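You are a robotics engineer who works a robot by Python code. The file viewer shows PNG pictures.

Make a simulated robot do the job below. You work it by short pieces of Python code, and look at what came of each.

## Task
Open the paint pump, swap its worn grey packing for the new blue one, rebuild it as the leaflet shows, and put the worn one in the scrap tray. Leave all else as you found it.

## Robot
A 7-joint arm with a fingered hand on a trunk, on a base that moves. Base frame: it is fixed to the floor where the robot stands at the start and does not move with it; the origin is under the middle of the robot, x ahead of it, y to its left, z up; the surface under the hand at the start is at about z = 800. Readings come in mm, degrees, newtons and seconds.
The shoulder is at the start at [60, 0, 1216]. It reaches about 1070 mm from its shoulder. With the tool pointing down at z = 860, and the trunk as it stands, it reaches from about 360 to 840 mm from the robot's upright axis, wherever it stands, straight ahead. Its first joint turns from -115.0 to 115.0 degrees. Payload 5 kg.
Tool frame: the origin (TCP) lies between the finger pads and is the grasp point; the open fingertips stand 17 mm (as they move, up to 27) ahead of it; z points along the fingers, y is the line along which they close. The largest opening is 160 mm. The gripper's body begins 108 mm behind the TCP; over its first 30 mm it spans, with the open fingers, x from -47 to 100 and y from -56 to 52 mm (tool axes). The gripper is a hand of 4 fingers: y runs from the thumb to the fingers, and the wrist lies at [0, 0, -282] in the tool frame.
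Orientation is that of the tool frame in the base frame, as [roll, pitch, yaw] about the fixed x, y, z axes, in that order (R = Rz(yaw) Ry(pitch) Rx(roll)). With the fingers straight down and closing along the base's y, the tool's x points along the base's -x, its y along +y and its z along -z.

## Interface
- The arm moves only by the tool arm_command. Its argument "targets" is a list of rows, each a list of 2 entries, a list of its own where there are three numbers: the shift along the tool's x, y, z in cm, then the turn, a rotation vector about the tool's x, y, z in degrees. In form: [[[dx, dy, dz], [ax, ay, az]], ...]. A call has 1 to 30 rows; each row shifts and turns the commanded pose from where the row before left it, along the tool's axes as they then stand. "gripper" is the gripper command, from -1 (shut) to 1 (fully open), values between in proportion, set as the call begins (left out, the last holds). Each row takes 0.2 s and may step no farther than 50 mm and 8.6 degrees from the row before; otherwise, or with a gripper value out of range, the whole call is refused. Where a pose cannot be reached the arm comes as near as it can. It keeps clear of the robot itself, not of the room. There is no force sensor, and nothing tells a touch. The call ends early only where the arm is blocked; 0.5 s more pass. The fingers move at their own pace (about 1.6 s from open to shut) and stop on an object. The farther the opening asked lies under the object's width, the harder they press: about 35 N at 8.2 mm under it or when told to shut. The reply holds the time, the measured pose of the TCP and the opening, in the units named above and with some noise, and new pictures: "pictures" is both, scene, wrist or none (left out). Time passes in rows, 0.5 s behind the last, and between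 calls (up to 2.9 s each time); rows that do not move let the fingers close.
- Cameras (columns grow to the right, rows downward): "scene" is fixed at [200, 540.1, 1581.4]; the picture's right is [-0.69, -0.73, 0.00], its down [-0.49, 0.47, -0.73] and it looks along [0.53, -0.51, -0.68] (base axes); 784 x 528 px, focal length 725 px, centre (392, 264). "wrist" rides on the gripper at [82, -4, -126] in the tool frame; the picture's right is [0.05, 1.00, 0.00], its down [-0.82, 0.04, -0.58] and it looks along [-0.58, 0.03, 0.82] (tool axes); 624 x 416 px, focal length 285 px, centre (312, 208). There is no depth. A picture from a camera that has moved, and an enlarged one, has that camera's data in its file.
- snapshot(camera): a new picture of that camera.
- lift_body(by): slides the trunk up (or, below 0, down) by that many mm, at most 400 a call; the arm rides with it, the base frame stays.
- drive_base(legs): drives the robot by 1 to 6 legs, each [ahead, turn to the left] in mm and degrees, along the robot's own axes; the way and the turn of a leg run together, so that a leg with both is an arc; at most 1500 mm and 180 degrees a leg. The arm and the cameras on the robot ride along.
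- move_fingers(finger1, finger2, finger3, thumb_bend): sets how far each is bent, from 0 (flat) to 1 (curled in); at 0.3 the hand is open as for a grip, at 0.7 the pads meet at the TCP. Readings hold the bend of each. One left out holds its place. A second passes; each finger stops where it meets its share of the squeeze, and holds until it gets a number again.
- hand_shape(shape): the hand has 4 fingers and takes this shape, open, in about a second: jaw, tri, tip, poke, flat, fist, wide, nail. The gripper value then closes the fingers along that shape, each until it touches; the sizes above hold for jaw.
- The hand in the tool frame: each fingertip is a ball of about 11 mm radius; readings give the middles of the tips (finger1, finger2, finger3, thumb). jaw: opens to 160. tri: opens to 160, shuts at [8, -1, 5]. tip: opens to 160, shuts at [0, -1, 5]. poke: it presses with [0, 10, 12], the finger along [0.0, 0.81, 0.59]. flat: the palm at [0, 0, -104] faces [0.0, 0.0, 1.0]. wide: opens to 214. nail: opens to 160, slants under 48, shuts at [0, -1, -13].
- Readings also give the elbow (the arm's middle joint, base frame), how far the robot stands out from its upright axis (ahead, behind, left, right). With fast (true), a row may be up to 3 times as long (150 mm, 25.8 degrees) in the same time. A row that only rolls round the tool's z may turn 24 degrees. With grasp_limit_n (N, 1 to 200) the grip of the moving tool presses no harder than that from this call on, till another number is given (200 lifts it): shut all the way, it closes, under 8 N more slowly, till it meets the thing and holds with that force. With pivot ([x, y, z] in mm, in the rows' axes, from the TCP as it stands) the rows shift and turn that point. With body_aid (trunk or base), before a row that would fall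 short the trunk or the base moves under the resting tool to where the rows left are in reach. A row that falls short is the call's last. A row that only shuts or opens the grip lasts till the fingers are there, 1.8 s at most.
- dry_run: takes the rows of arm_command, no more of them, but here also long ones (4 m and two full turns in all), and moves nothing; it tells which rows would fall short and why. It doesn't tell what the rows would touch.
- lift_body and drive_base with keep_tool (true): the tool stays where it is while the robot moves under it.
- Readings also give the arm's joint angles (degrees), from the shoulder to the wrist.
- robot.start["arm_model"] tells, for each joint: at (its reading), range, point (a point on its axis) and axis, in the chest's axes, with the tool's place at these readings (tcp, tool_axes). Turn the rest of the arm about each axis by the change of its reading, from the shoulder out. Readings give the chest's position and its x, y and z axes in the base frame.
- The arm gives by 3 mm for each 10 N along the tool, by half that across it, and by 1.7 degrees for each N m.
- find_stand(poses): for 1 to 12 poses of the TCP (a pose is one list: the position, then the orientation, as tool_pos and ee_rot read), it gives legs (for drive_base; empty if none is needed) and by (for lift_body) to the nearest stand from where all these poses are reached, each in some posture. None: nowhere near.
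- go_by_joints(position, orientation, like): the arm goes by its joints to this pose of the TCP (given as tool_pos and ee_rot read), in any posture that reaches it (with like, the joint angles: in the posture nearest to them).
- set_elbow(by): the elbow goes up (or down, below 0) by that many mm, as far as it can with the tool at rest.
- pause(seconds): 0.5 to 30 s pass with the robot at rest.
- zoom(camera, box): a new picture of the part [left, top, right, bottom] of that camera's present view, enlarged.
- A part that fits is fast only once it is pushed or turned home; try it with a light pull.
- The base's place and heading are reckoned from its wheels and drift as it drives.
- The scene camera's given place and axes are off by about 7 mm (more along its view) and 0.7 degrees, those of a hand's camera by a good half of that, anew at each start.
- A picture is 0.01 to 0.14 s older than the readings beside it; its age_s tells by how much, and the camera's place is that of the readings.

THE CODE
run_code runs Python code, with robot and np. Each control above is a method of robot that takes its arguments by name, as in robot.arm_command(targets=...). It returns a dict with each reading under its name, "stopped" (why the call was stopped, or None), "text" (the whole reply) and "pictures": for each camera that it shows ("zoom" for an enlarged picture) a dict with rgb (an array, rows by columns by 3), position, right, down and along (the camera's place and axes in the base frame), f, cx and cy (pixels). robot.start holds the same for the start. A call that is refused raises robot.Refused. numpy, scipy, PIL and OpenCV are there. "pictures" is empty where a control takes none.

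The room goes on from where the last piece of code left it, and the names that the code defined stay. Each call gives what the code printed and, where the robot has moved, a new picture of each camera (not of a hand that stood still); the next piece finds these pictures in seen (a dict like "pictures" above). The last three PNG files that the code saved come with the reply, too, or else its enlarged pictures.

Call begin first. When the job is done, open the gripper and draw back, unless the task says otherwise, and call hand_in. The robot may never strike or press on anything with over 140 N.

Request:
begin()

```text
The code runs in /workdir/runs/start0.
time: 0.0
tool_pos: [528.5, -3.7, 1161.5]
ee_rot: [180.0, 0.0, 180.0]
width: 160.0
shape: jaw
bend: [0.3, 0.3, 0.3, 0.3]
fingertips: [[30.0, 89.6, 7.2], [-0.2, 89.6, 6.5], [-30.1, 90.5, 6.9], [-0.1, -92.1, 3.7]]
joint angles: [9.9, 9.6, 10.4, 108.2, -22.4, 73.4, -109.1]
elbow: [162.2, -11.0, 1591.8]
trunk travel left (down, up): [-825.0, 165.0]
robot x, y, heading: [0.8, 1.4, -0.0]
stands out: [587.0, 302.0, 345.0, 345.0]
chest position: [-0.4, -0.3, 1214.9]
chest axes: [[1.0, 0.0, 0.0], [0.0, 1.0, -0.0001], [0.0, 0.0001, 1.0]]
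at 0 s; pictures: scene, wrist
```

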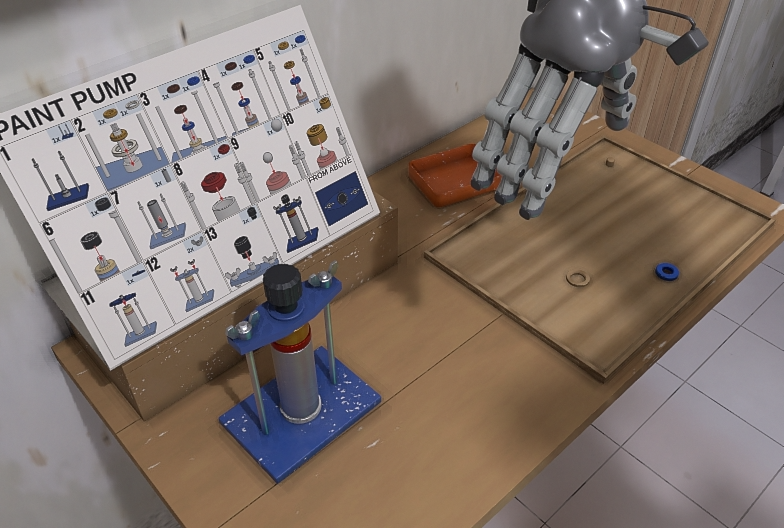

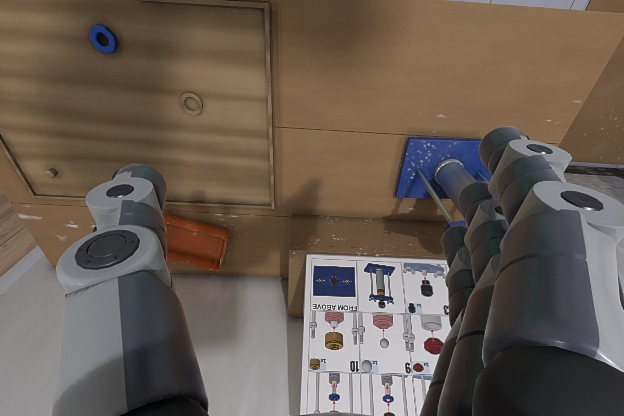

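```python
from PIL import Image
import json
def save(p,name):
    Image.fromarray(np.asarray(p['rgb']).astype(np.uint8)).save(name)
def Z(cam,box,name):
    r=robot.zoom(camera=cam,box=box)
    p=r['pictures']['zoom']
    save(p,name)
    return p
p=Z('scene',[0,60,200,220],'a.png')
print(p['rgb'].shape,{k:v for k,v in p.items() if k!='rgb'})
p=Z('scene',[140,10,340,170],'b.png')
p=Z('scene',[40,180,240,340],'c.png')
print(robot.start['arm_model'])
print({k:v for k,v in robot.start['pictures']['scene'].items() if k!='rgb'})
print({k:v for k,v in robot.start['pictures']['wrist'].items() if k!='rgb'})
```

```text
(528, 784, 3) {'position': array([ 200. ,  540.1, 1581.4]), 'right': array([-0.6882, -0.7256,  0.    ]), 'down': array([-0.4927,  0.4673, -0.734 ]), 'along': array([ 0.5326, -0.5051, -0.6791]), 'f': 2393.6, 'cx': 1293.6, 'cy': 673.2, 'age_s': 0.018}
{'at': [9.86, 9.57, 10.45, 108.23, -22.41, 73.43, -109.11], 'range': [[-112.0, 112.0], [-18.0, 155.0], [-147.0, 147.0], [2.0, 147.0], [-164.0, 164.0], [-164.0, 164.0], [-172.0, 172.0]], 'point': [[60.0, -0.1, -99.9], [60.0, -0.1, 0.1], [79.0, -3.4, 114.5], [162.3, -10.6, 375.1], [292.1, -8.9, 351.8], [528.9, -3.3, 227.8], [528.9, -3.3, 157.8]], 'axis': [[0.0, 0.0001, -1.0], [0.1713, 0.9852, 0.0001], [0.1638, -0.0285, 0.9861], [-0.0077, 0.9995, 0.0302], [0.8857, 0.0208, -0.4638], [0.2836, 0.8183, -0.5], [0.0001, 0.0001, -1.0]], 'slides': [False, False, False, False, False, False, False], 'tcp': [528.9, -3.3, -54.0], 'tool_axes': [[-1.0, 0.0, -0.0001], [0.0, 1.0, 0.0001], [0.0001, 0.0001, -1.0]]}
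{'position': array([ 200. ,  540.1, 1581.4]), 'right': array([-0.6882, -0.7256,  0.    ]), 'down': array([-0.4927,  0.4673, -0.734 ]), 'along': array([ 0.5326, -0.5051, -0.6791]), 'f': 725.3, 'cx': 392.0, 'cy': 264.0, 'age_s': 0.018}
{'position': array([ 446.6,   -7.7, 1285.9]), 'right': array([-5.230e-02,  9.987e-01,  2.000e-04]), 'down': array([0.8151, 0.0426, 0.5777]), 'along': array([ 0.577 ,  0.0303, -0.8162]), 'f': 285.1, 'cx': 312.0, 'cy': 208.0, 'age_s': 0.025}
at 0 s; pictures: a.png, b.png, c.png
```

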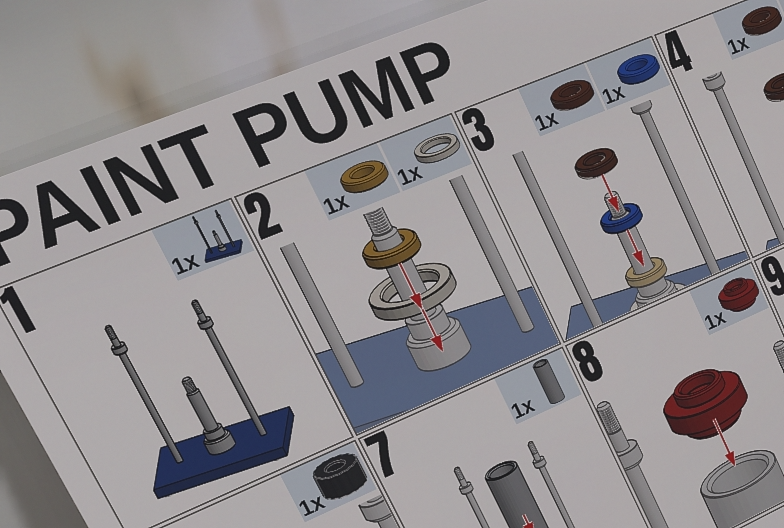

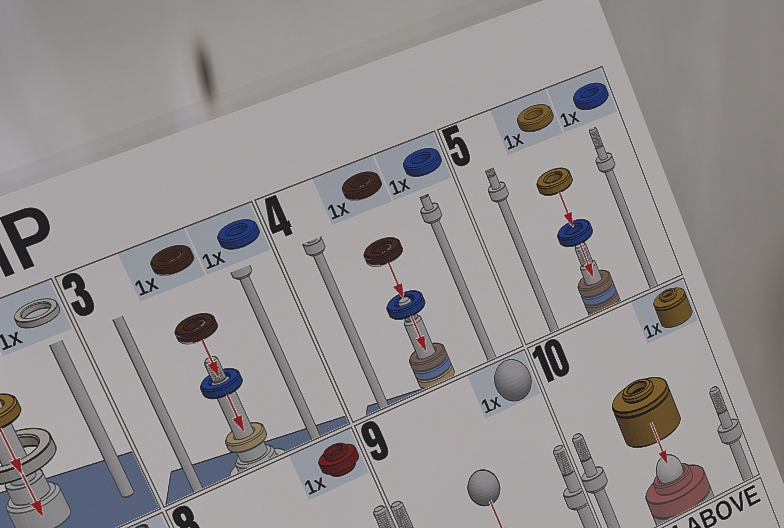

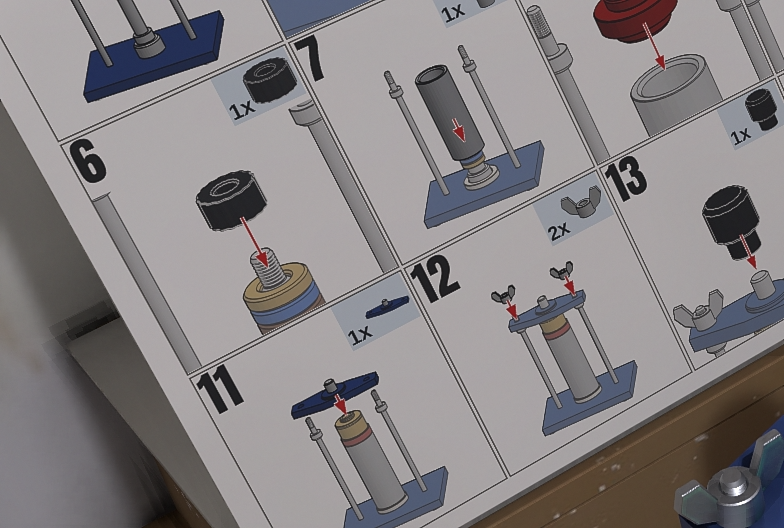

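```python
p=Z('scene',[190,120,380,280],'a.png')
p=Z('scene',[200,250,380,380],'b.png')
p=Z('scene',[190,350,400,490],'c.png')
```

```text
at 0 s; pictures: a.png, b.png, c.png
```

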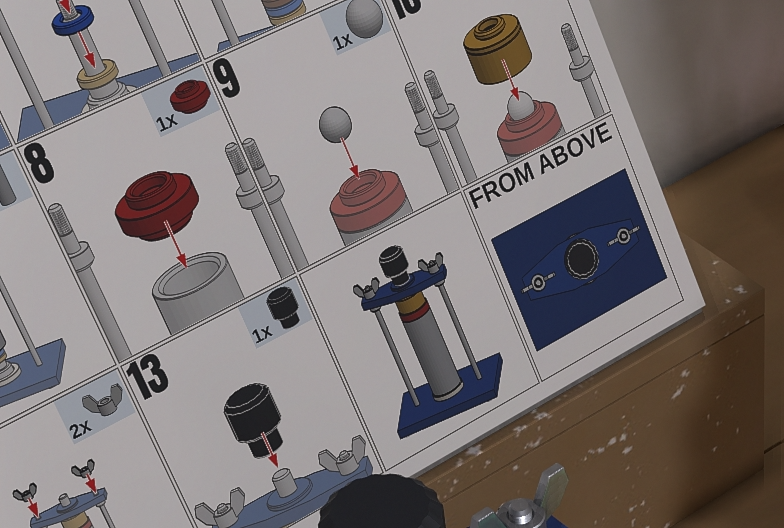

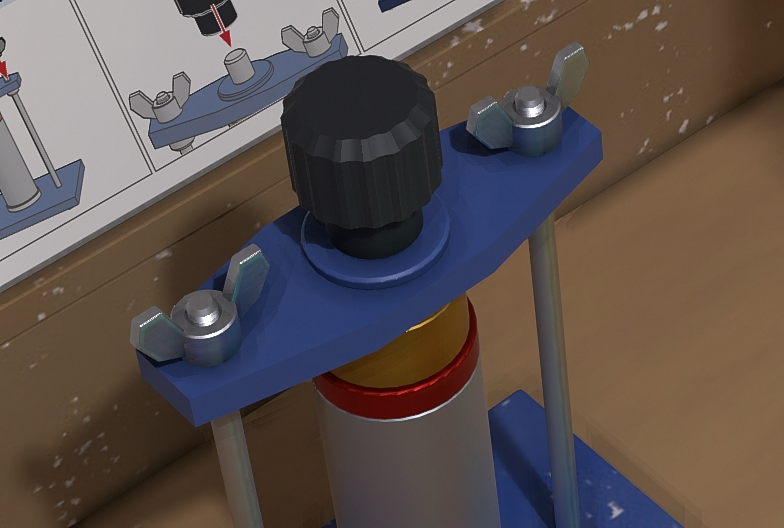

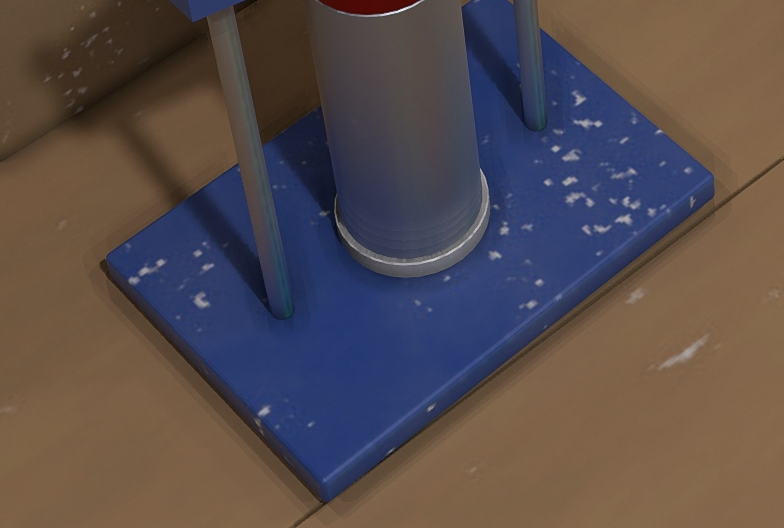

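```python
p=Z('scene',[550,220,700,320],'a.png')
p=Z('scene',[400,110,650,270],'b.png')
p=Z('wrist',[0,0,300,220],'c.png')
```

```text
at 0 s; pictures: a.png, b.png, c.png
```

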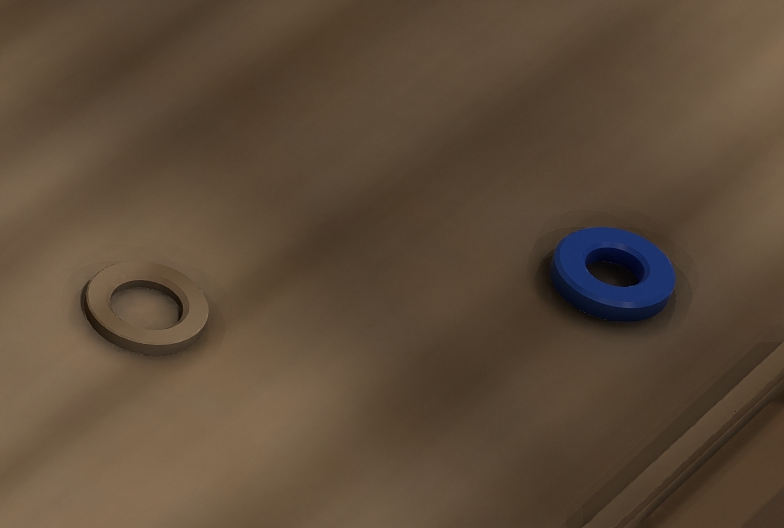

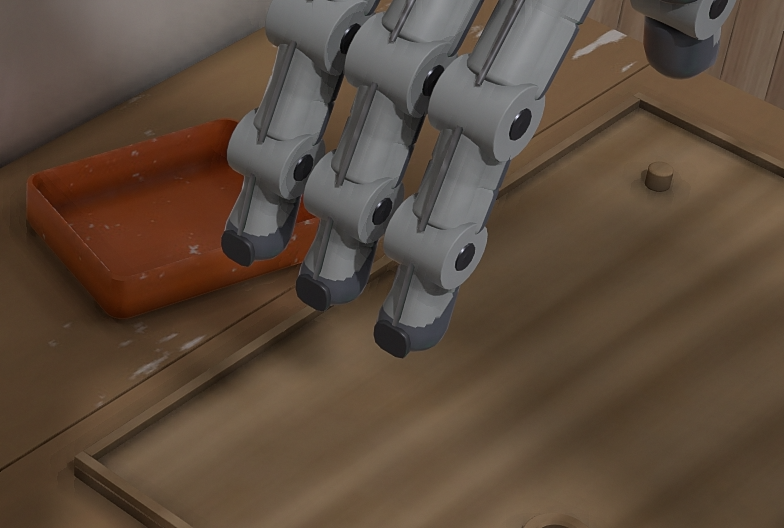

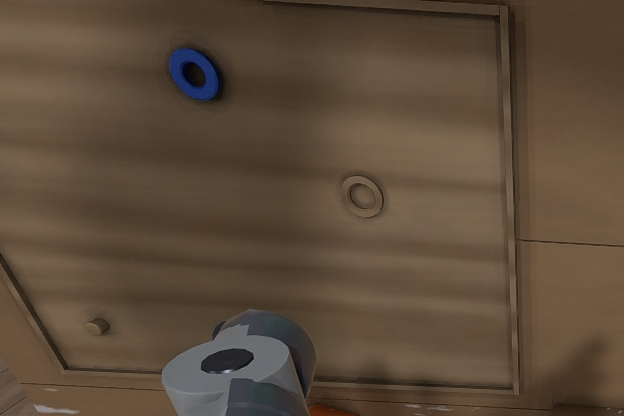

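```python
p=Z('scene',[60,85,190,185],'a.png')
p=Z('scene',[190,30,330,140],'b.png')
p=Z('scene',[260,160,390,260],'c.png')
```

```text
at 0 s; pictures: a.png, b.png, c.png
```

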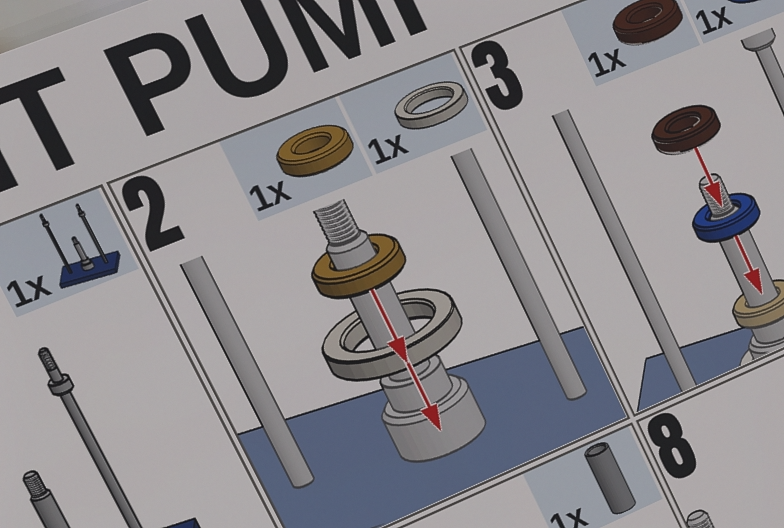

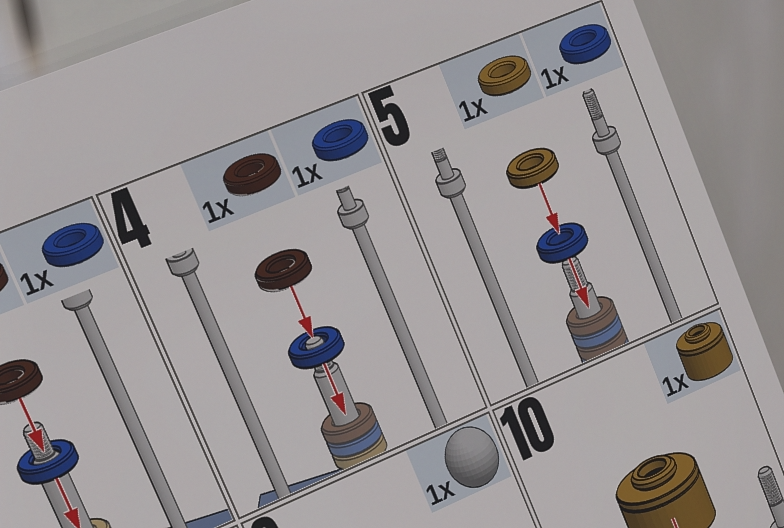

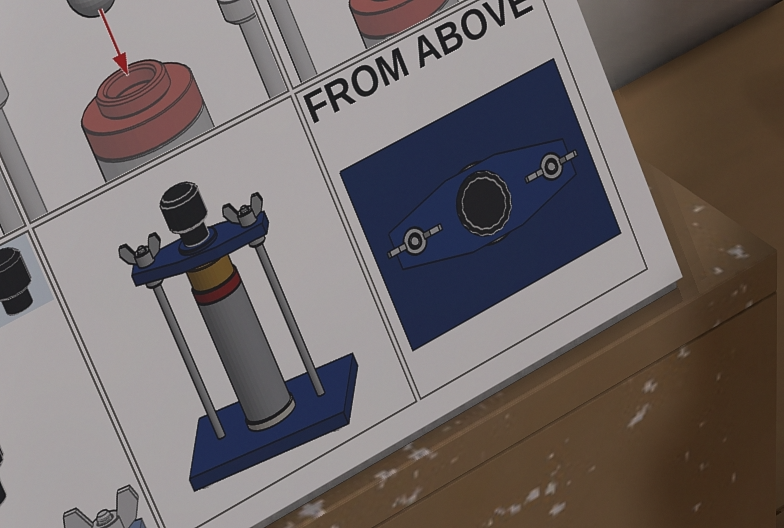

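```python
from scipy.spatial.transform import Rotation as Rot
import cv2
np.set_printoptions(precision=2,suppress=True,linewidth=150)
def ray(p,u,v):
    d=np.array(p['along'])+np.array(p['right'])*(u-p['cx'])/p['f']+np.array(p['down'])*(v-p['cy'])/p['f']
    return np.array(p['position'],float),d/np.linalg.norm(d)
def atz(p,u,v,z):
    o,d=ray(p,u,v); return o+d*(z-o[2])/d[2]
def proj(p,X):
    d=np.array(X,float)-np.array(p['position'])
    zz=d@np.array(p['along'])
    return np.array([p['cx']+p['f']*(d@np.array(p['right']))/zz,p['cy']+p['f']*(d@np.array(p['down']))/zz])
def tri(rays):
    A=np.zeros((3,3));b=np.zeros(3)
    for o,d in rays:
        M=np.eye(3)-np.outer(d,d);A+=M;b+=M@o
    X=np.linalg.solve(A,b)
    return X,[np.linalg.norm(np.cross(X-o,d)) for o,d in rays]
S0=robot.start['pictures']['scene'];W0=robot.start['pictures']['wrist']
for n,(u,v) in dict(b1=(219,419),b2=(277,478),b3=(381,396),b4=(331,353)).items(): print(n,atz(S0,u,v,815))
for n,(u,v) in dict(blue=(667,270),ring=(578,278),peg=(610,163),m1=(425,254),m2=(604,378),m3=(604,139),m4=(776,217),scrap=(455,180)).items(): print(n,atz(S0,u,v,805))
print('blue',tri([ray(S0,667,269),ray(W0,103,39)]))
print('ring',tri([ray(S0,578,277),ray(W0,191,103)]))
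print('peg',tri([ray(S0,610,160),ray(W0,50,172)]))
print('b3',tri([ray(S0,381,396),ray(W0,409,137)]))
print('m1',tri([ray(S0,425,254),ray(W0,274,208)]))
print('m2',tri([ray(S0,604,378),ray(W0,270,3)]))
```

```text
b1 [742.24 327.25 815.  ]
b2 [624.71 324.32 815.  ]
b3 [627.55 154.35 815.  ]
b4 [728.11 154.76 815.  ]
blue [ 503.22 -339.62  805.  ]
ring [ 588.17 -223.86  805.  ]
peg [ 730.75 -520.78  805.  ]
m1 [789.67 -91.9  805.  ]
m2 [448.23 -89.   805.  ]
m3 [ 784.98 -580.7   805.  ]
m4 [ 446.08 -590.37  805.  ]
scrap [ 892.49 -273.09  805.  ]
blue (array([ 490.77, -283.42,  852.42]), [np.float64(6.293226441879714), np.float64(6.2932264418796935)])
ring (array([ 570.92, -182.69,  848.  ]), [np.float64(2.9957832761168173), np.float64(2.995783276116915)])
peg (array([ 666.28, -386.18,  908.87]), [np.float64(1.5368573836722936), np.float64(1.5368573836719273)])
b3 (array([616.58, 162.82, 831.81]), [np.float64(1.4215636312222104), np.float64(1.4215636312226403)])
m1 (array([764.38, -63.85, 839.98]), [np.float64(1.0221961790180294), np.float64(1.0221961790180363)])
m2 (array([442.46, -63.49, 834.19]), [np.float64(4.009032460641889), np.float64(4.00903246064179)])
at 0 s; pictures: none, as the robot has not moved
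```

```python
import pickle
r=robot.hand_shape(shape='tip')
print(r.keys()); print(r['text'])
r=robot.arm_command(targets=[[[0,0,0],[0,0,0]]],gripper=-0.4,pictures='both')
print(r['text'])
```

```text
dict_keys(['stopped', 'text', 'time', 'tool_pos', 'ee_rot', 'width', 'shape', 'bend', 'fingertips', 'joint angles', 'elbow', 'trunk travel left (down, up)', 'robot x, y, heading', 'stands out', 'chest position', 'chest axes', 'pictures'])
time: 0.9
tool_pos: [528.5, -3.7, 1161.5]
ee_rot: [180.0, 0.0, 180.0]
width: 160.0
shape: tip
bend: [0.03, 0.3, 0.03, 0.25]
fingertips: [[30.0, 123.3, -13.7], [-0.2, 89.6, 6.5], [-29.9, 123.5, -13.3], [-0.1, -93.6, 3.6]]
joint angles: [9.9, 9.6, 10.4, 108.2, -22.4, 73.4, -109.1]
elbow: [162.2, -11.0, 1591.8]
trunk travel left (down, up): [-825.0, 165.0]
robot x, y, heading: [0.8, 1.4, -0.0]
stands out: [587.0, 302.0, 345.0, 345.0]
chest position: [-0.3, -0.3, 1214.9]
chest axes: [[1.0, 0.0, -0.0001], [0.0, 1.0, -0.0001], [0.0001, 0.0001, 1.0]]
time: 3.5
tool_pos: [528.5, -3.6, 1161.5]
ee_rot: [180.0, 0.0, 180.0]
width: 47.6
shape: tip
bend: [0.02, 0.59, 0.02, 0.58]
fingertips: [[29.5, 123.9, -14.3], [0.1, 33.7, 6.0], [-30.1, 123.7, -14.5], [0.3, -36.7, 4.2]]
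joint angles: [9.9, 9.6, 10.4, 108.2, -22.4, 73.4, -109.1]
elbow: [162.2, -11.0, 1591.8]
joints allow a turn about the tool's z of: [290.0, -60.0]
trunk travel left (down, up): [-825.0, 165.0]
robot x, y, heading: [0.8, 1.4, -0.0]
stands out: [587.0, 302.0, 345.0, 345.0]
chest position: [-0.3, -0.3, 1214.9]
chest axes: [[1.0, 0.0, -0.0001], [0.0, 1.0, -0.0001], [0.0001, 0.0001, 1.0]]
at 3 s; pictures: scene, wrist
```

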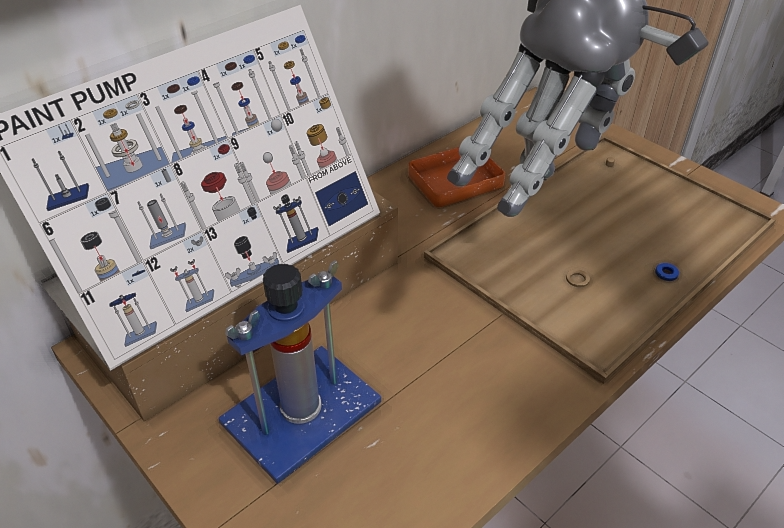

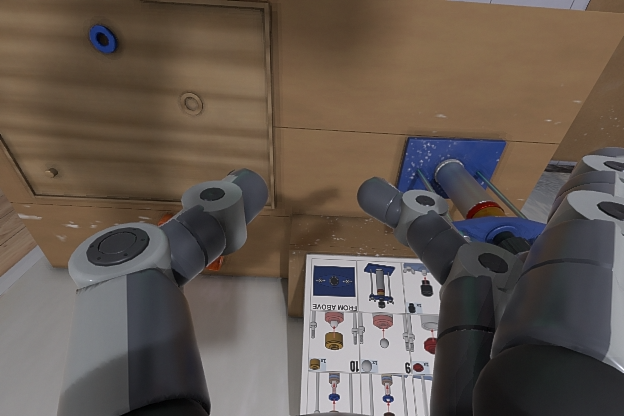

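```python
R0=np.diag([-1.,1,-1])
def Rz(a): return Rot.from_euler('z',a,degrees=True).as_matrix()
def Ry(a): return Rot.from_euler('y',a,degrees=True).as_matrix()
def Rx(a): return Rot.from_euler('x',a,degrees=True).as_matrix()
def RD(psi=0,tx=0,ty=0):
    # fingers down, turned by psi about vertical; then turned about own x by tx and own y by ty
    return Rz(psi)@R0@Rx(tx)@Ry(ty)
def Rof(r): return Rot.from_euler('xyz',r['ee_rot'],degrees=True).as_matrix()
def eul(R): return Rot.from_matrix(R).as_euler('xyz',degrees=True)
class St: pass
st=St(); st.p=np.array(r['tool_pos'],float); st.R=Rof(r); st.r=r; st.g=-0.4
def sync(r):
    st.p=np.array(r['tool_pos'],float); st.R=Rof(r); st.r=r
def mkrows(path,p0,Rs):
    rows=[];p=p0;R=Rs
    for q,Q in path:
        d=R.T@(q-p)/10; w=Rot.from_matrix(R.T@Q).as_rotvec(degrees=True)
        rows.append([[float(x) for x in d],[float(x) for x in w]]); p=q;R=Q
    return rows
def interp(p0,Ra,p1,Rb,step=30,astep=8,rollstep=20):
    w=Rot.from_matrix(Ra.T@Rb).as_rotvec(degrees=True)
    dist=np.linalg.norm(p1-p0)
    a=astep
    if dist<1e-6 and np.linalg.norm(w[:2])<1e-6: a=rollstep
    n=int(max(1,np.ceil(dist/step-1e-9),np.ceil(np.linalg.norm(w)/a-1e-9)))
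    return [(p0+(p1-p0)*i/n,Ra@Rot.from_rotvec(w*i/n,degrees=True).as_matrix()) for i in range(1,n+1)]
def info(r=None):
    r=r or st.r
    e=np.array(r['tool_pos'])-st.p; er=Rot.from_matrix(Rof(r)@st.R.T).as_rotvec(degrees=True)
    print('t%.0f pos'%r['time'],r['tool_pos'],'err',e,'rerr',er,'w',r['width'],'tips',r['fingertips'][1],r['fingertips'][3],'STOP '+str(r['stopped']) if r['stopped'] else '')
def runpath(path,w=None,lim=None,pics=None,verbose=True):
    kw={}
    if w is not None:
        st.g=float(np.clip(w/80-1,-1,1)); kw['gripper']=st.g
    if lim is not None: kw['grasp_limit_n']=lim
    for i in range(0,len(path),30):
        seg=path[i:i+30]
        rows=mkrows(seg,st.p,st.R)
        k=dict(kw) if i==0 else {}
        if pics and i+30>=len(path): k['pictures']=pics
        r=robot.arm_command(targets=rows,**k)
        st.r=r
        if r['stopped']:
            print('STOPPED',r['stopped']); print(r['text']); sync(r); raise RuntimeError('stopped')
        st.p,st.R=seg[-1][0].copy(),seg[-1][1].copy()
    if verbose: info(r)
    return r
def go(p=None,R=None,step=30,astep=8,w=None,lim=None,pics=None,verbose=True,hold=0):
    p=st.p.copy() if p is None else np.array(p,float); R=st.R if R is None else R
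    path=interp(st.p,st.R,p,R,step,astep)
    path+= [path[-1]]*hold
    return runpath(path,w,lim,pics,verbose)
def rel(dx=0,dy=0,dz=0,**k): return go(st.p+np.array([dx,dy,dz]),**k)
def grip(w,lim=None,**k): return go(w=w,lim=lim,**k)
views=[]
def shot(cam='wrist',name=None,keep=True):
    r=robot.snapshot(camera=cam); p=dict(r['pictures'][cam]); 
    p['tp']=np.array(st.r['tool_pos']); p['tR']=Rof(st.r); p['cam']=cam
    if name: save(p,name)
    if keep and cam=='wrist': views.append(p)
    return p
r=robot.snapshot(camera='wrist'); print(r.keys())
p=shot()
go([520,100,1200],RD(0),w=100,hold=2); shot(name='a.png')
go([560,255,1220],RD(0,0,10),hold=2); shot(name='b.png')
go([600,330,1220],RD(-30,0,15),hold=2); shot(name='c.png')
print(st.r['text'])
```

```text
dict_keys(['stopped', 'text', 'taken', 'pictures'])
t5 pos [519.5, 100.6, 1197.4] err [-0.5  0.6 -2.6] rerr [-0.1  0.  -0. ] w 97.7 tips [0.0, 59.7, 7.6] [-1.0, -61.8, 4.5] 
t7 pos [559.1, 255.7, 1221.0] err [-0.9  0.7  1. ] rerr [ 0.   0.  -0.2] w 98.0 tips [0.0, 59.7, 7.6] [-1.0, -61.8, 4.5] 
t8 pos [600.1, 330.6, 1220.8] err [0.1 0.6 0.8] rerr [-0.07  0.27  0.25] w 98.0 tips [0.0, 59.7, 7.6] [-1.0, -61.8, 4.5] 
time: 8.4
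tool_pos: [600.1, 330.6, 1220.8]
ee_rot: [-179.8, -15.2, 150.2]
width: 98.0
shape: tip
bend: [0.03, 0.45, 0.03, 0.46]
fingertips: [[29.9, 122.1, -13.2], [0.0, 59.7, 7.6], [-29.6, 122.0, -13.3], [-1.0, -61.8, 4.5]]
joint angles: [-18.2, 40.0, 15.3, 55.9, -34.0, 113.6, -66.9]
elbow: [317.8, 97.4, 1486.3]
joints allow a turn about the tool's z of: [300.0, -110.0]
trunk travel left (down, up): [-825.0, 165.0]
robot x, y, heading: [0.8, 1.4, -0.0]
stands out: [718.0, 302.0, 467.0, 345.0]
chest position: [0.0, -0.1, 1214.9]
chest axes: [[1.0, 0.0, -0.0004], [0.0, 1.0, -0.0003], [0.0004, 0.0003, 1.0]]
at 8 s; pictures: scene, wrist, a.png, b.png, c.png
```

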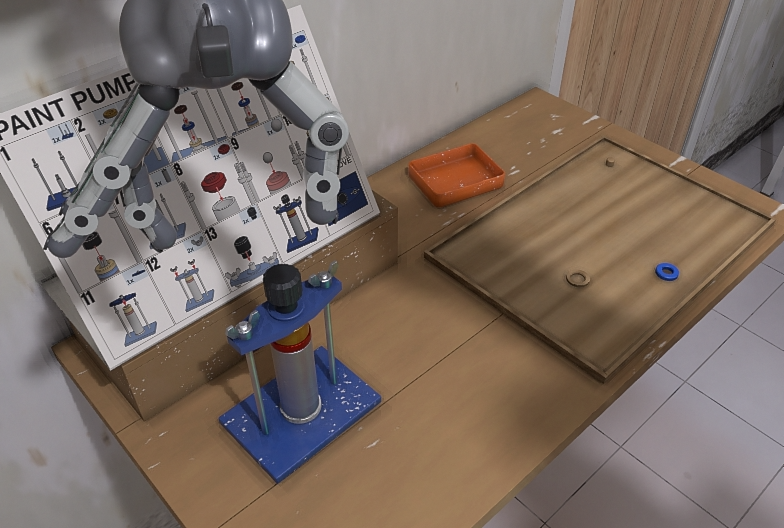

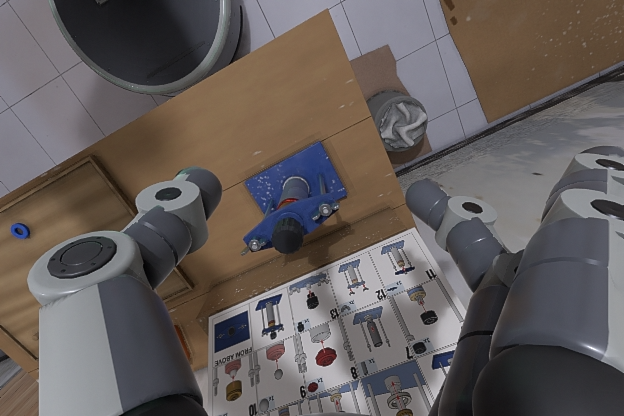

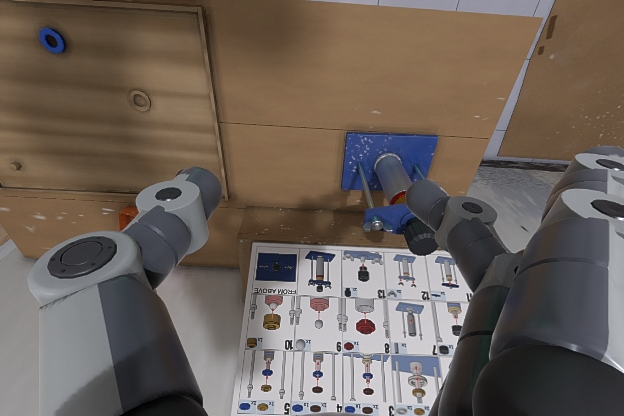

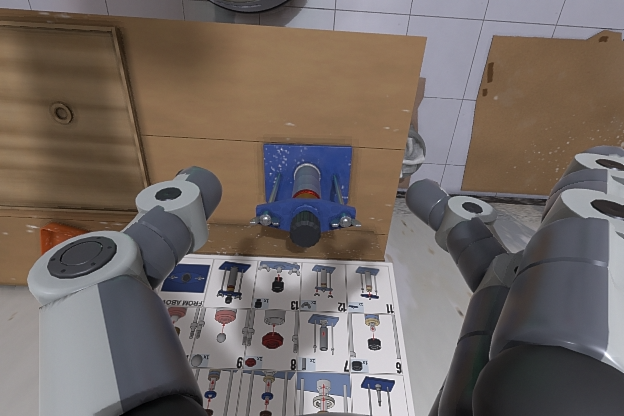

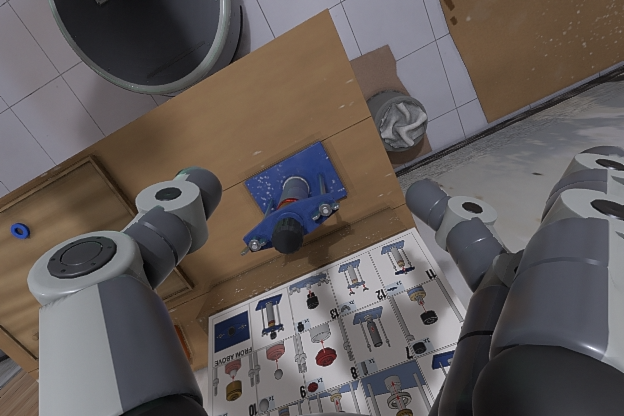

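```python
def still(n=2):
    return go(hold=n,verbose=False)
def view(p,R,name=None):
    go(p,R,hold=2,verbose=False); still(); info(); return shot(name=name)
view([560,330,1200],RD(-70,0,0),'a.png')
view([560,140,1180],RD(40,0,0),'b.png')
view([500,255,1150],RD(0,0,-5))
view([480,50,1080],RD(30,0,0))
view([560,-50,1050],RD(-60,0,10))
view([600,-50,1100],RD(-120,0,15),'c.png')
view([600,-250,1100],RD(-180,0,20))
view([600,-300,1100],RD(-240,0,10))
view([550,-200,1000],RD(-90,0,20))
view([520,-250,1000],RD(0,0,10))
print(st.r['text'])
```

```text
t11 pos [559.2, 330.5, 1200.8] err [-0.8  0.5  0.8] rerr [ 0.13 -0.06  0.1 ] w 98.0 tips [0.0, 59.7, 7.6] [-1.0, -61.8, 4.5] 
t15 pos [561.1, 139.7, 1183.3] err [ 1.1 -0.3  3.3] rerr [ 0.13 -0.15  0.2 ] w 98.0 tips [0.0, 59.7, 7.6] [-1.0, -61.8, 4.5] 
t17 pos [500.1, 256.6, 1150.8] err [0.1 1.6 0.8] rerr [-0.1   0.1   0.19] w 98.0 tips [0.0, 59.7, 7.6] [0.0, -62.4, 3.6] 
t20 pos [480.8, 50.8, 1080.6] err [0.8 0.8 0.6] rerr [-0.04 -0.14  0.1 ] w 98.0 tips [0.0, 59.7, 7.6] [0.0, -62.4, 3.6] 
t24 pos [559.6, -48.9, 1049.1] err [-0.4  1.1 -0.9] rerr [0.04 0.14 0.22] w 98.0 tips [0.0, 59.7, 7.6] [0.0, -62.4, 3.6] 
t27 pos [600.9, -49.7, 1097.4] err [ 0.9  0.3 -2.6] rerr [-0.13 -0.03  0.07] w 98.0 tips [0.0, 59.7, 7.6] [0.0, -62.4, 3.6] 
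t30 pos [603.5, -249.1, 1100.2] err [3.5 0.9 0.2] rerr [-0.09 -0.2   0.47] w 98.0 tips [0.0, 59.7, 7.6] [0.0, -62.4, 3.6] 
t33 pos [603.5, -300.9, 1099.8] err [ 3.5 -0.9 -0.2] rerr [ 0.  -0.   0.2] w 98.0 tips [0.0, 59.7, 7.6] [0.0, -62.4, 3.6] 
t38 pos [549.5, -201.4, 1001.1] err [-0.5 -1.4  1.1] rerr [ 0.1  -0.09  0.17] w 98.0 tips [0.0, 59.7, 7.6] [0.0, -62.4, 3.6] 
t41 pos [522.4, -251.0, 1001.3] err [ 2.4 -1.   1.3] rerr [-0.1   0.1   0.22] w 98.0 tips [0.0, 59.7, 7.6] [0.0, -62.4, 3.6] 
time: 41.4
tool_pos: [522.4, -251.0, 1001.3]
ee_rot: [-179.9, -10.1, -179.8]
width: 98.0
shape: tip
bend: [0.03, 0.45, 0.03, 0.46]
fingertips: [[29.9, 122.1, -13.2], [0.0, 59.7, 7.6], [-29.6, 122.0, -13.3], [0.0, -62.4, 3.6]]
joint angles: [33.6, 34.7, 9.7, 97.6, -30.2, 67.9, -126.9]
elbow: [272.4, -135.8, 1513.8]
joints allow a turn about the tool's z of: [360.0, -50.0]
trunk travel left (down, up): [-825.0, 165.0]
robot x, y, heading: [0.8, 1.4, -0.0]
stands out: [640.0, 302.0, 345.0, 347.0]
chest position: [0.1, 0.3, 1215.3]
chest axes: [[1.0, 0.0, -0.0001], [0.0, 1.0, 0.0], [0.0001, 0.0, 1.0]]
at 41 s; pictures: scene, wrist, a.png, b.png, c.png
```

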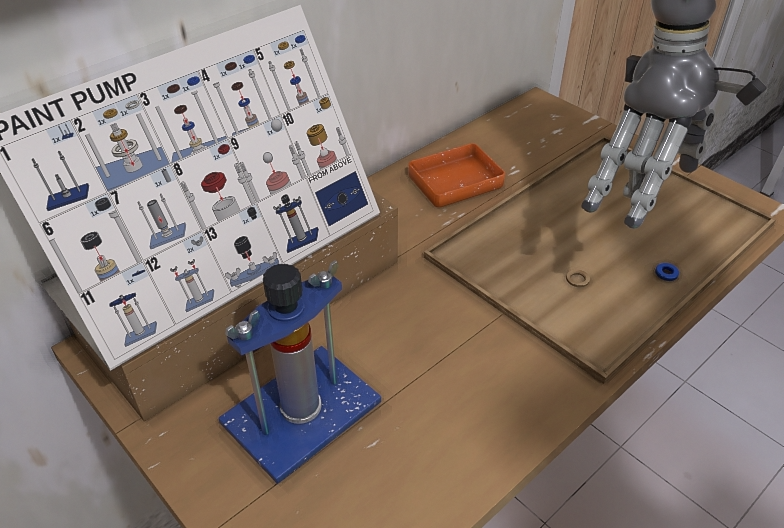

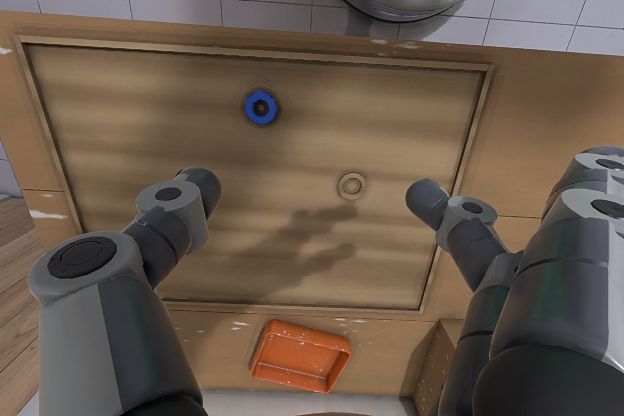

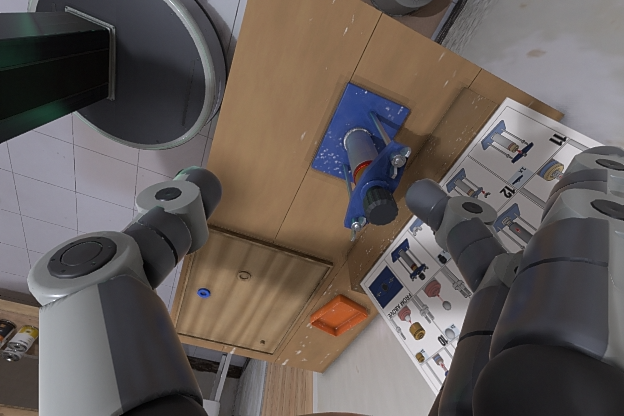

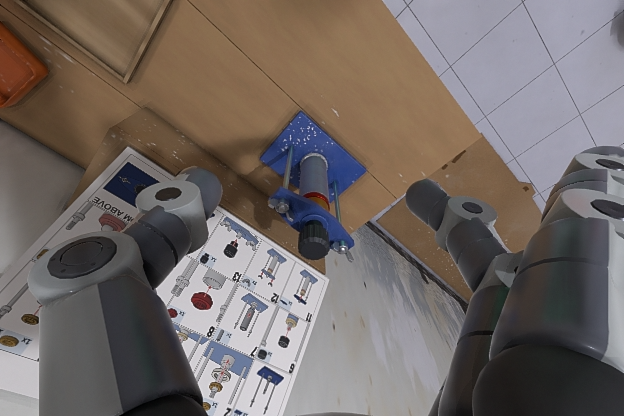

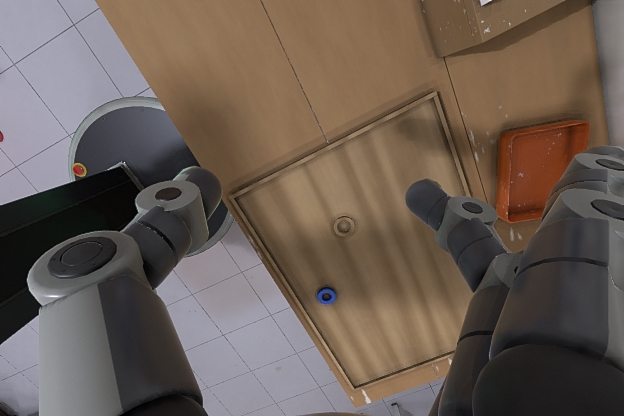

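```python
from scipy.optimize import least_squares
def camR(p): return np.array([p['right'],p['down'],p['along']]).T  # cam->base
for v in views[:4]:
    print(v['tR'].T@(np.array(v['position'])-v['tp']), (v['tR'].T@camR(v)).round(4).tolist())
# hand mask: fixed polygon
mask=np.full((416,624),255,np.uint8)
cv2.fillPoly(mask,[np.array([(20,416),(20,240),(120,215),(130,175),(190,155),(230,170),(225,230),(185,280),(215,416)])],0)
cv2.fillPoly(mask,[np.array([(415,416),(430,270),(398,205),(410,170),(500,195),(530,215),(560,140),(624,135),(624,416)])],0)
mask[408:]=0
sift=cv2.SIFT_create(contrastThreshold=0.02)
def feats(p,m=None):
    g=cv2.cvtColor(np.asarray(p['rgb']).astype(np.uint8),cv2.COLOR_RGB2GRAY)
    k,d=sift.detectAndCompute(g,m)
    return np.array([x.pt for x in k]),d
V=views[1:]
F=[feats(v,mask) for v in V]
print([len(f[0]) for f in F])
bf=cv2.BFMatcher()
M=[]
for i in range(len(V)):
    for j in range(i+1,len(V)):
        ms=bf.knnMatch(F[i][1],F[j][1],k=2); n=0
        for a,b in ms:
            if a.distance<0.7*b.distance:
                u1=F[i][0][a.queryIdx];u2=F[j][0][a.trainIdx]
                X,e=tri([ray(V[i],*u1),ray(V[j],*u2)])
                if np.linalg.norm(proj(V[i],X)-u1)<5 and np.linalg.norm(proj(V[j],X)-u2)<5 and -100<X[2]<1300 and (X-V[i]['position'])@V[i]['along']>100:
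                    M.append((i,j,a.queryIdx,a.trainIdx));n+=1
        if n>5: print(i,j,n,end='; ')
print(len(M))
```

```text
[  81.9   -4.1 -124.4] [[0.0523, -0.8151, -0.577], [0.9987, 0.0426, 0.0304], [-0.0002, -0.5778, 0.8162]]
[  83.3    -3.62 -126.39] [[0.05, -0.8151, -0.5772], [0.9988, 0.0406, 0.0292], [-0.0004, -0.5779, 0.8161]]
[  82.06   -5.31 -125.15] [[0.051, -0.8159, -0.5758], [0.9987, 0.0412, 0.0301], [-0.0008, -0.5766, 0.817]]
[  81.85   -6.22 -125.3 ] [[0.0507, -0.8154, -0.5766], [0.9987, 0.0414, 0.0294], [-0.0001, -0.5774, 0.8165]]
[524, 533, 568, 479, 462, 567, 407, 207, 215, 185, 349, 215, 204]
0 1 54; 0 2 37; 0 3 15; 0 4 57; 0 5 85; 0 6 56; 1 2 44; 1 3 20; 1 4 47; 1 5 81; 1 6 34; 2 3 33; 2 4 26; 2 5 60; 2 6 31; 3 4 8; 3 5 14; 3 6 12; 4 5 62; 4 6 34; 5 6 41; 7 8 11; 8 11 10; 9 11 10; 11 12 9; 953
at 41 s; pictures: none, as the robot has not moved
```

```python
for v in views[4:]:
    print(v['tR'].T@(np.array(v['position'])-v['tp']))
for i in range(4):
    r=robot.pause(seconds=1.0); st.r=r; info()
    p=shot(keep=False); print(p['position'],p['tR'].T@(np.array(p['position'])-p['tp']))
for d in ([-2.4,1,-1.3],[1,0,0],[1,0,0],[0,1,0],[0,1,0],[0,0,1],[0,0,1]):
    rel(*d)
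```

```text
[  80.78   -4.59 -125.07]
[  81.94   -3.44 -125.39]
[  82.95   -3.99 -126.04]
[  82.51   -5.55 -126.63]
[  81.33   -4.39 -126.69]
[  81.94   -4.25 -126.39]
[  80.79   -2.6  -125.1 ]
[  79.32   -2.91 -124.92]
[  82.03   -3.46 -124.61]
[  82.67   -4.71 -125.85]
t42 pos [522.3, -251.1, 1001.3] err [ 2.3 -1.1  1.3] rerr [-0.1   0.1   0.22] w 98.0 tips [0.0, 59.7, 7.6] [0.0, -62.4, 3.6] 
[ 463.  -255.7 1139.7] [  82.67   -4.61 -125.85]
t43 pos [522.3, -251.0, 1001.3] err [ 2.3 -1.   1.3] rerr [-0.1   0.1   0.22] w 98.0 tips [0.0, 59.7, 7.6] [0.0, -62.4, 3.6] 
[ 463.  -255.7 1139.7] [  82.67   -4.71 -125.85]
t44 pos [522.3, -251.0, 1001.3] err [ 2.3 -1.   1.3] rerr [-0.1   0.1   0.22] w 98.0 tips [0.0, 59.7, 7.6] [0.0, -62.4, 3.6] 
[ 463.  -255.7 1139.8] [  82.69   -4.71 -125.94]
t45 pos [522.3, -251.1, 1001.3] err [ 2.3 -1.1  1.3] rerr [-0.1   0.1   0.22] w 98.0 tips [0.0, 59.7, 7.6] [0.0, -62.4, 3.6] 
[ 463.  -255.7 1139.8] [  82.68   -4.61 -125.94]
t46 pos [519.9, -249.9, 999.9] err [ 2.3 -0.9  1.2] rerr [-0.1   0.1   0.22] w 98.0 tips [0.0, 59.7, 7.6] [0.0, -62.4, 3.6] 
t46 pos [519.9, -250.1, 1000.0] err [ 1.3 -1.1  1.3] rerr [-0.1   0.1   0.22] w 98.0 tips [0.0, 59.7, 7.6] [0.0, -62.4, 3.6] 
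t47 pos [521.9, -248.7, 999.4] err [2.3 0.3 0.7] rerr [-0.1   0.1   0.22] w 98.0 tips [0.0, 59.7, 7.6] [0.0, -62.4, 3.6] 
t47 pos [521.6, -248.0, 998.0] err [ 2.   0.  -0.7] rerr [-0.1   0.1   0.22] w 98.0 tips [0.0, 59.7, 7.6] [0.0, -62.4, 3.6] 
t48 pos [521.7, -248.4, 999.4] err [ 2.1 -1.4  0.7] rerr [-0.1   0.1   0.22] w 98.0 tips [0.0, 59.7, 7.6] [0.0, -62.4, 3.6] 
t48 pos [521.8, -248.5, 999.4] err [ 2.2 -1.5 -0.3] rerr [-0.1   0.1   0.22] w 98.0 tips [0.0, 59.7, 7.6] [0.0, -62.4, 3.6] 
t48 pos [520.3, -248.2, 1001.1] err [ 0.7 -1.2  0.4] rerr [-0.1   0.1   0.22] w 98.0 tips [0.0, 59.7, 7.6] [0.0, -62.4, 3.6]
at 49 s; pictures: scene, wrist
```

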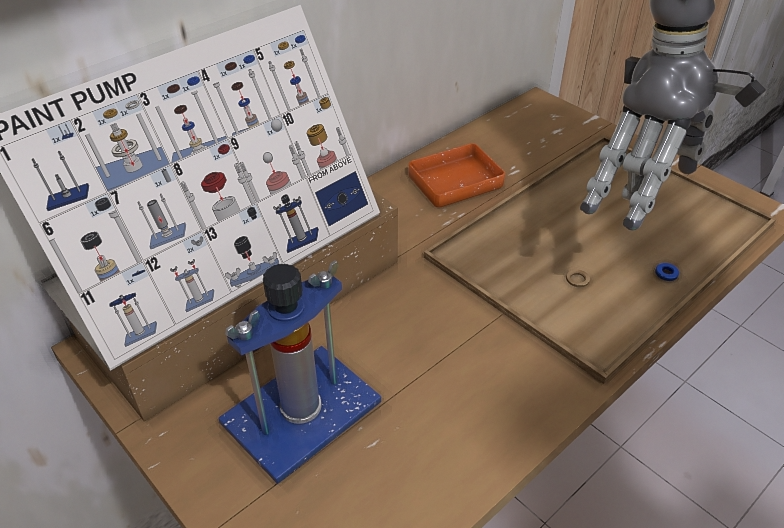

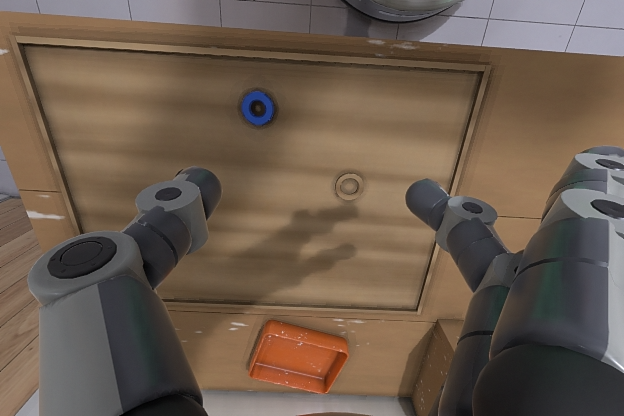

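```python
Rtc=np.mean([v['tR'].T@camR(v) for v in views],axis=0); U,_,Vt=np.linalg.svd(Rtc); Rtc=U@Vt
ptc=np.mean([v['tR'].T@(np.array(v['position'])-v['tp']) for v in views],axis=0)
print(Rtc.round(4),ptc)
def toolfromcam(p):
    R=camR(p)@Rtc.T; return np.array(p['position'])-R@ptc,R
for d in ([1,0,0],[1,0,0],[1,0,0],[0,1,0],[0,1,0],[0,0,1],[0,0,1],[-1,0,0],[-1,0,0],[0,-1,0],[0,0,-1],[20,0,0],[-20,0,0],[0,20,0],[0,-20,0],[0,0,20],[0,0,-20]):
    r=rel(*d,pics='wrist',verbose=False,hold=2); q,Q=toolfromcam(r['pictures']['wrist'])
    print(d,'read',np.array(r['tool_pos'])-st.p,'cam',q-st.p,Rot.from_matrix(Q@st.R.T).as_rotvec(degrees=True),r['joint angles'])
```

```text
[[ 0.05 -0.82 -0.58]
 [ 1.    0.04  0.03]
 [-0.   -0.58  0.82]] [  81.81   -4.22 -125.57]
[1, 0, 0] read [ 1.9 -2.1  1.1] cam [ 0.35 -1.97  0.75] [0.01 0.08 0.18] [33.4, 34.6, 9.8, 97.8, -30.1, 67.8, -126.6]
[1, 0, 0] read [ 1.4 -0.8  1.1] cam [ 0.94 -0.13  0.75] [0.05 0.09 0.11] [33.3, 34.6, 9.8, 97.7, -30.1, 67.9, -126.5]
[1, 0, 0] read [ 1.6 -0.4  0.8] cam [ 0.95 -0.41 -1.  ] [-0.    0.04  0.17] [33.2, 34.7, 9.8, 97.6, -30.2, 67.9, -126.4]
[0, 1, 0] read [ 1.6 -1.4  0.8] cam [ 0.86 -1.38 -1.  ] [0.01 0.04 0.17] [33.2, 34.7, 9.8, 97.6, -30.1, 67.9, -126.5]
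[0, 1, 0] read [ 2.3 -1.2  1.4] cam [ 1.66 -1.61  0.62] [0.03 0.03 0.27] [33.1, 34.6, 9.8, 97.8, -30.1, 67.8, -126.3]
[0, 0, 1] read [3.  0.  1.1] cam [ 1.76 -0.99  0.1 ] [0.05 0.12 0.06] [33.0, 34.6, 9.9, 97.7, -30.2, 68.0, -126.3]
[0, 0, 1] read [ 2.7 -0.5  1.8] cam [1.01 0.01 1.13] [-0.02  0.1   0.23] [33.0, 34.4, 9.9, 97.6, -30.2, 68.3, -126.4]
[-1, 0, 0] read [ 3.4 -0.1  1.6] cam [1.64 0.41 0.95] [-0.02  0.08  0.23] [33.0, 34.4, 9.9, 97.7, -30.2, 68.2, -126.4]
[-1, 0, 0] read [ 3.4 -1.1  0.4] cam [ 3.21 -1.68  0.91] [-0.02  0.02  0.23] [33.1, 34.4, 9.9, 97.7, -30.2, 68.1, -126.4]
[0, -1, 0] read [ 3.5 -0.1  0.4] cam [ 3.21 -0.69  0.91] [-0.02  0.02  0.23] [33.1, 34.4, 9.9, 97.7, -30.2, 68.1, -126.4]
[0, 0, -1] read [ 2.4 -0.3  1.9] cam [ 1.97 -0.31  0.67] [0.04 0.07 0.26] [33.2, 34.5, 9.8, 97.8, -30.1, 68.0, -126.5]
[20, 0, 0] read [ 0.2 -2.6  2.6] cam [-0.53 -1.1   2.08] [0.1  0.16 0.23] [32.3, 36.4, 9.8, 94.2, -30.8, 70.1, -126.7]
[-20, 0, 0] read [ 1.1 -0.5  1.7] cam [ 0.95 -0.68  1.9 ] [0.05 0.04 0.27] [33.3, 34.3, 9.9, 97.9, -30.1, 68.0, -126.5]
[0, 20, 0] read [ 2.2 -1.3  4.1] cam [ 0.25 -0.83  3.1 ] [0.08 0.13 0.15] [31.9, 33.1, 10.4, 99.8, -29.8, 67.3, -124.3]
[0, -20, 0] read [2.5 0.4 1.8] cam [1.87 0.18 1.56] [0.08 0.07 0.26] [33.3, 34.4, 9.9, 97.8, -30.1, 68.1, -126.6]
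[0, 0, 20] read [ 0.  -0.7  2. ] cam [ 1.39 -0.51  1.7 ] [ 0.01 -0.06  0.14] [33.3, 32.5, 10.1, 97.7, -30.5, 70.4, -127.7]
[0, 0, -20] read [0.6 0.7 2. ] cam [-0.11  0.01  2.87] [0.08 0.07 0.19] [33.2, 34.2, 9.9, 98.2, -30.1, 67.9, -126.4]
at 61 s; pictures: scene, wrist
```

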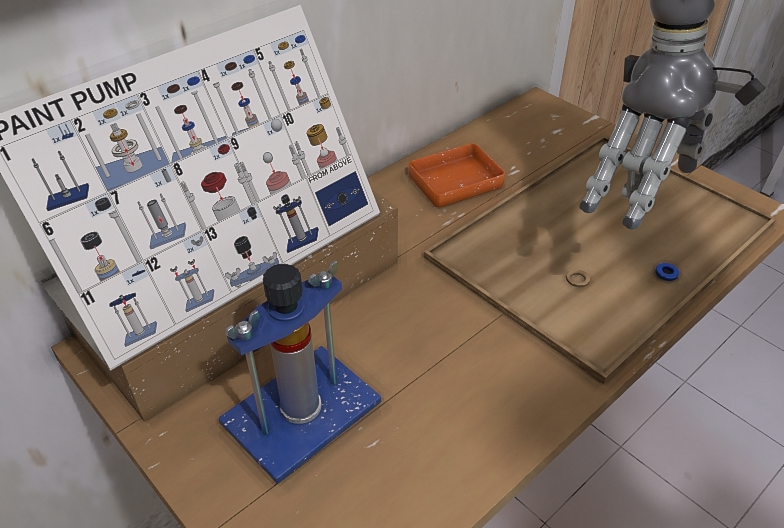

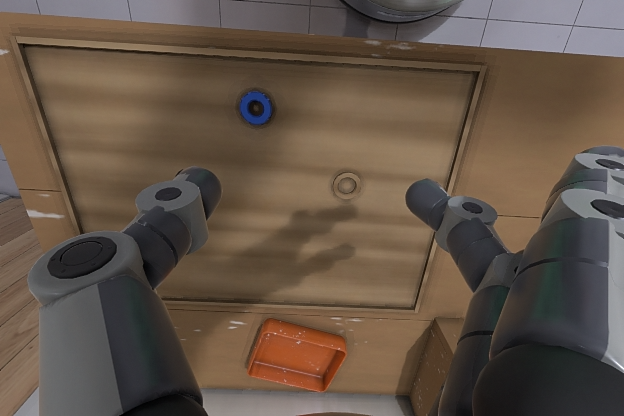

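```python
def warp(p,O,ex,ey,W,H,res=1.0,m=None):
    ii,jj=np.meshgrid(np.arange(W),np.arange(H))
    X=O+ii[...,None]*res*ex+jj[...,None]*res*ey
    d=X-np.array(p['position']); zz=d@np.array(p['along'])
    u=p['cx']+p['f']*(d@np.array(p['right']))/zz-0.5; v=p['cy']+p['f']*(d@np.array(p['down']))/zz-0.5
    u[zz<10]=-100
    im=cv2.remap(np.asarray(p['rgb']).astype(np.uint8),u.astype(np.float32),v.astype(np.float32),cv2.INTER_CUBIC)
    mm=np.full(p['rgb'].shape[:2],255,np.uint8) if m is None else m
    mk=cv2.remap(mm,u.astype(np.float32),v.astype(np.float32),cv2.INTER_NEAREST)
    return im,mk
O=np.array([1000.,500,800]);ex=np.array([0,-1.,0]);ey=np.array([-1.,0,0])
S1=seen['scene']
ims=[warp(v,O,ex,ey,1200,650,1.0,mask) for v in V]
a=warp(S1,O,ex,ey,1200,650)[0]
Image.fromarray(a).save('a.png')
t=[cv2.resize(im*(mk[...,None]>0),(400,217),interpolation=cv2.INTER_AREA) for im,mk in ims[:12]]
Image.fromarray(np.vstack([np.hstack(t[i:i+3]) for i in range(0,12,3)])).save('b.png')
```

```text
at 61 s; pictures: a.png, b.png
```

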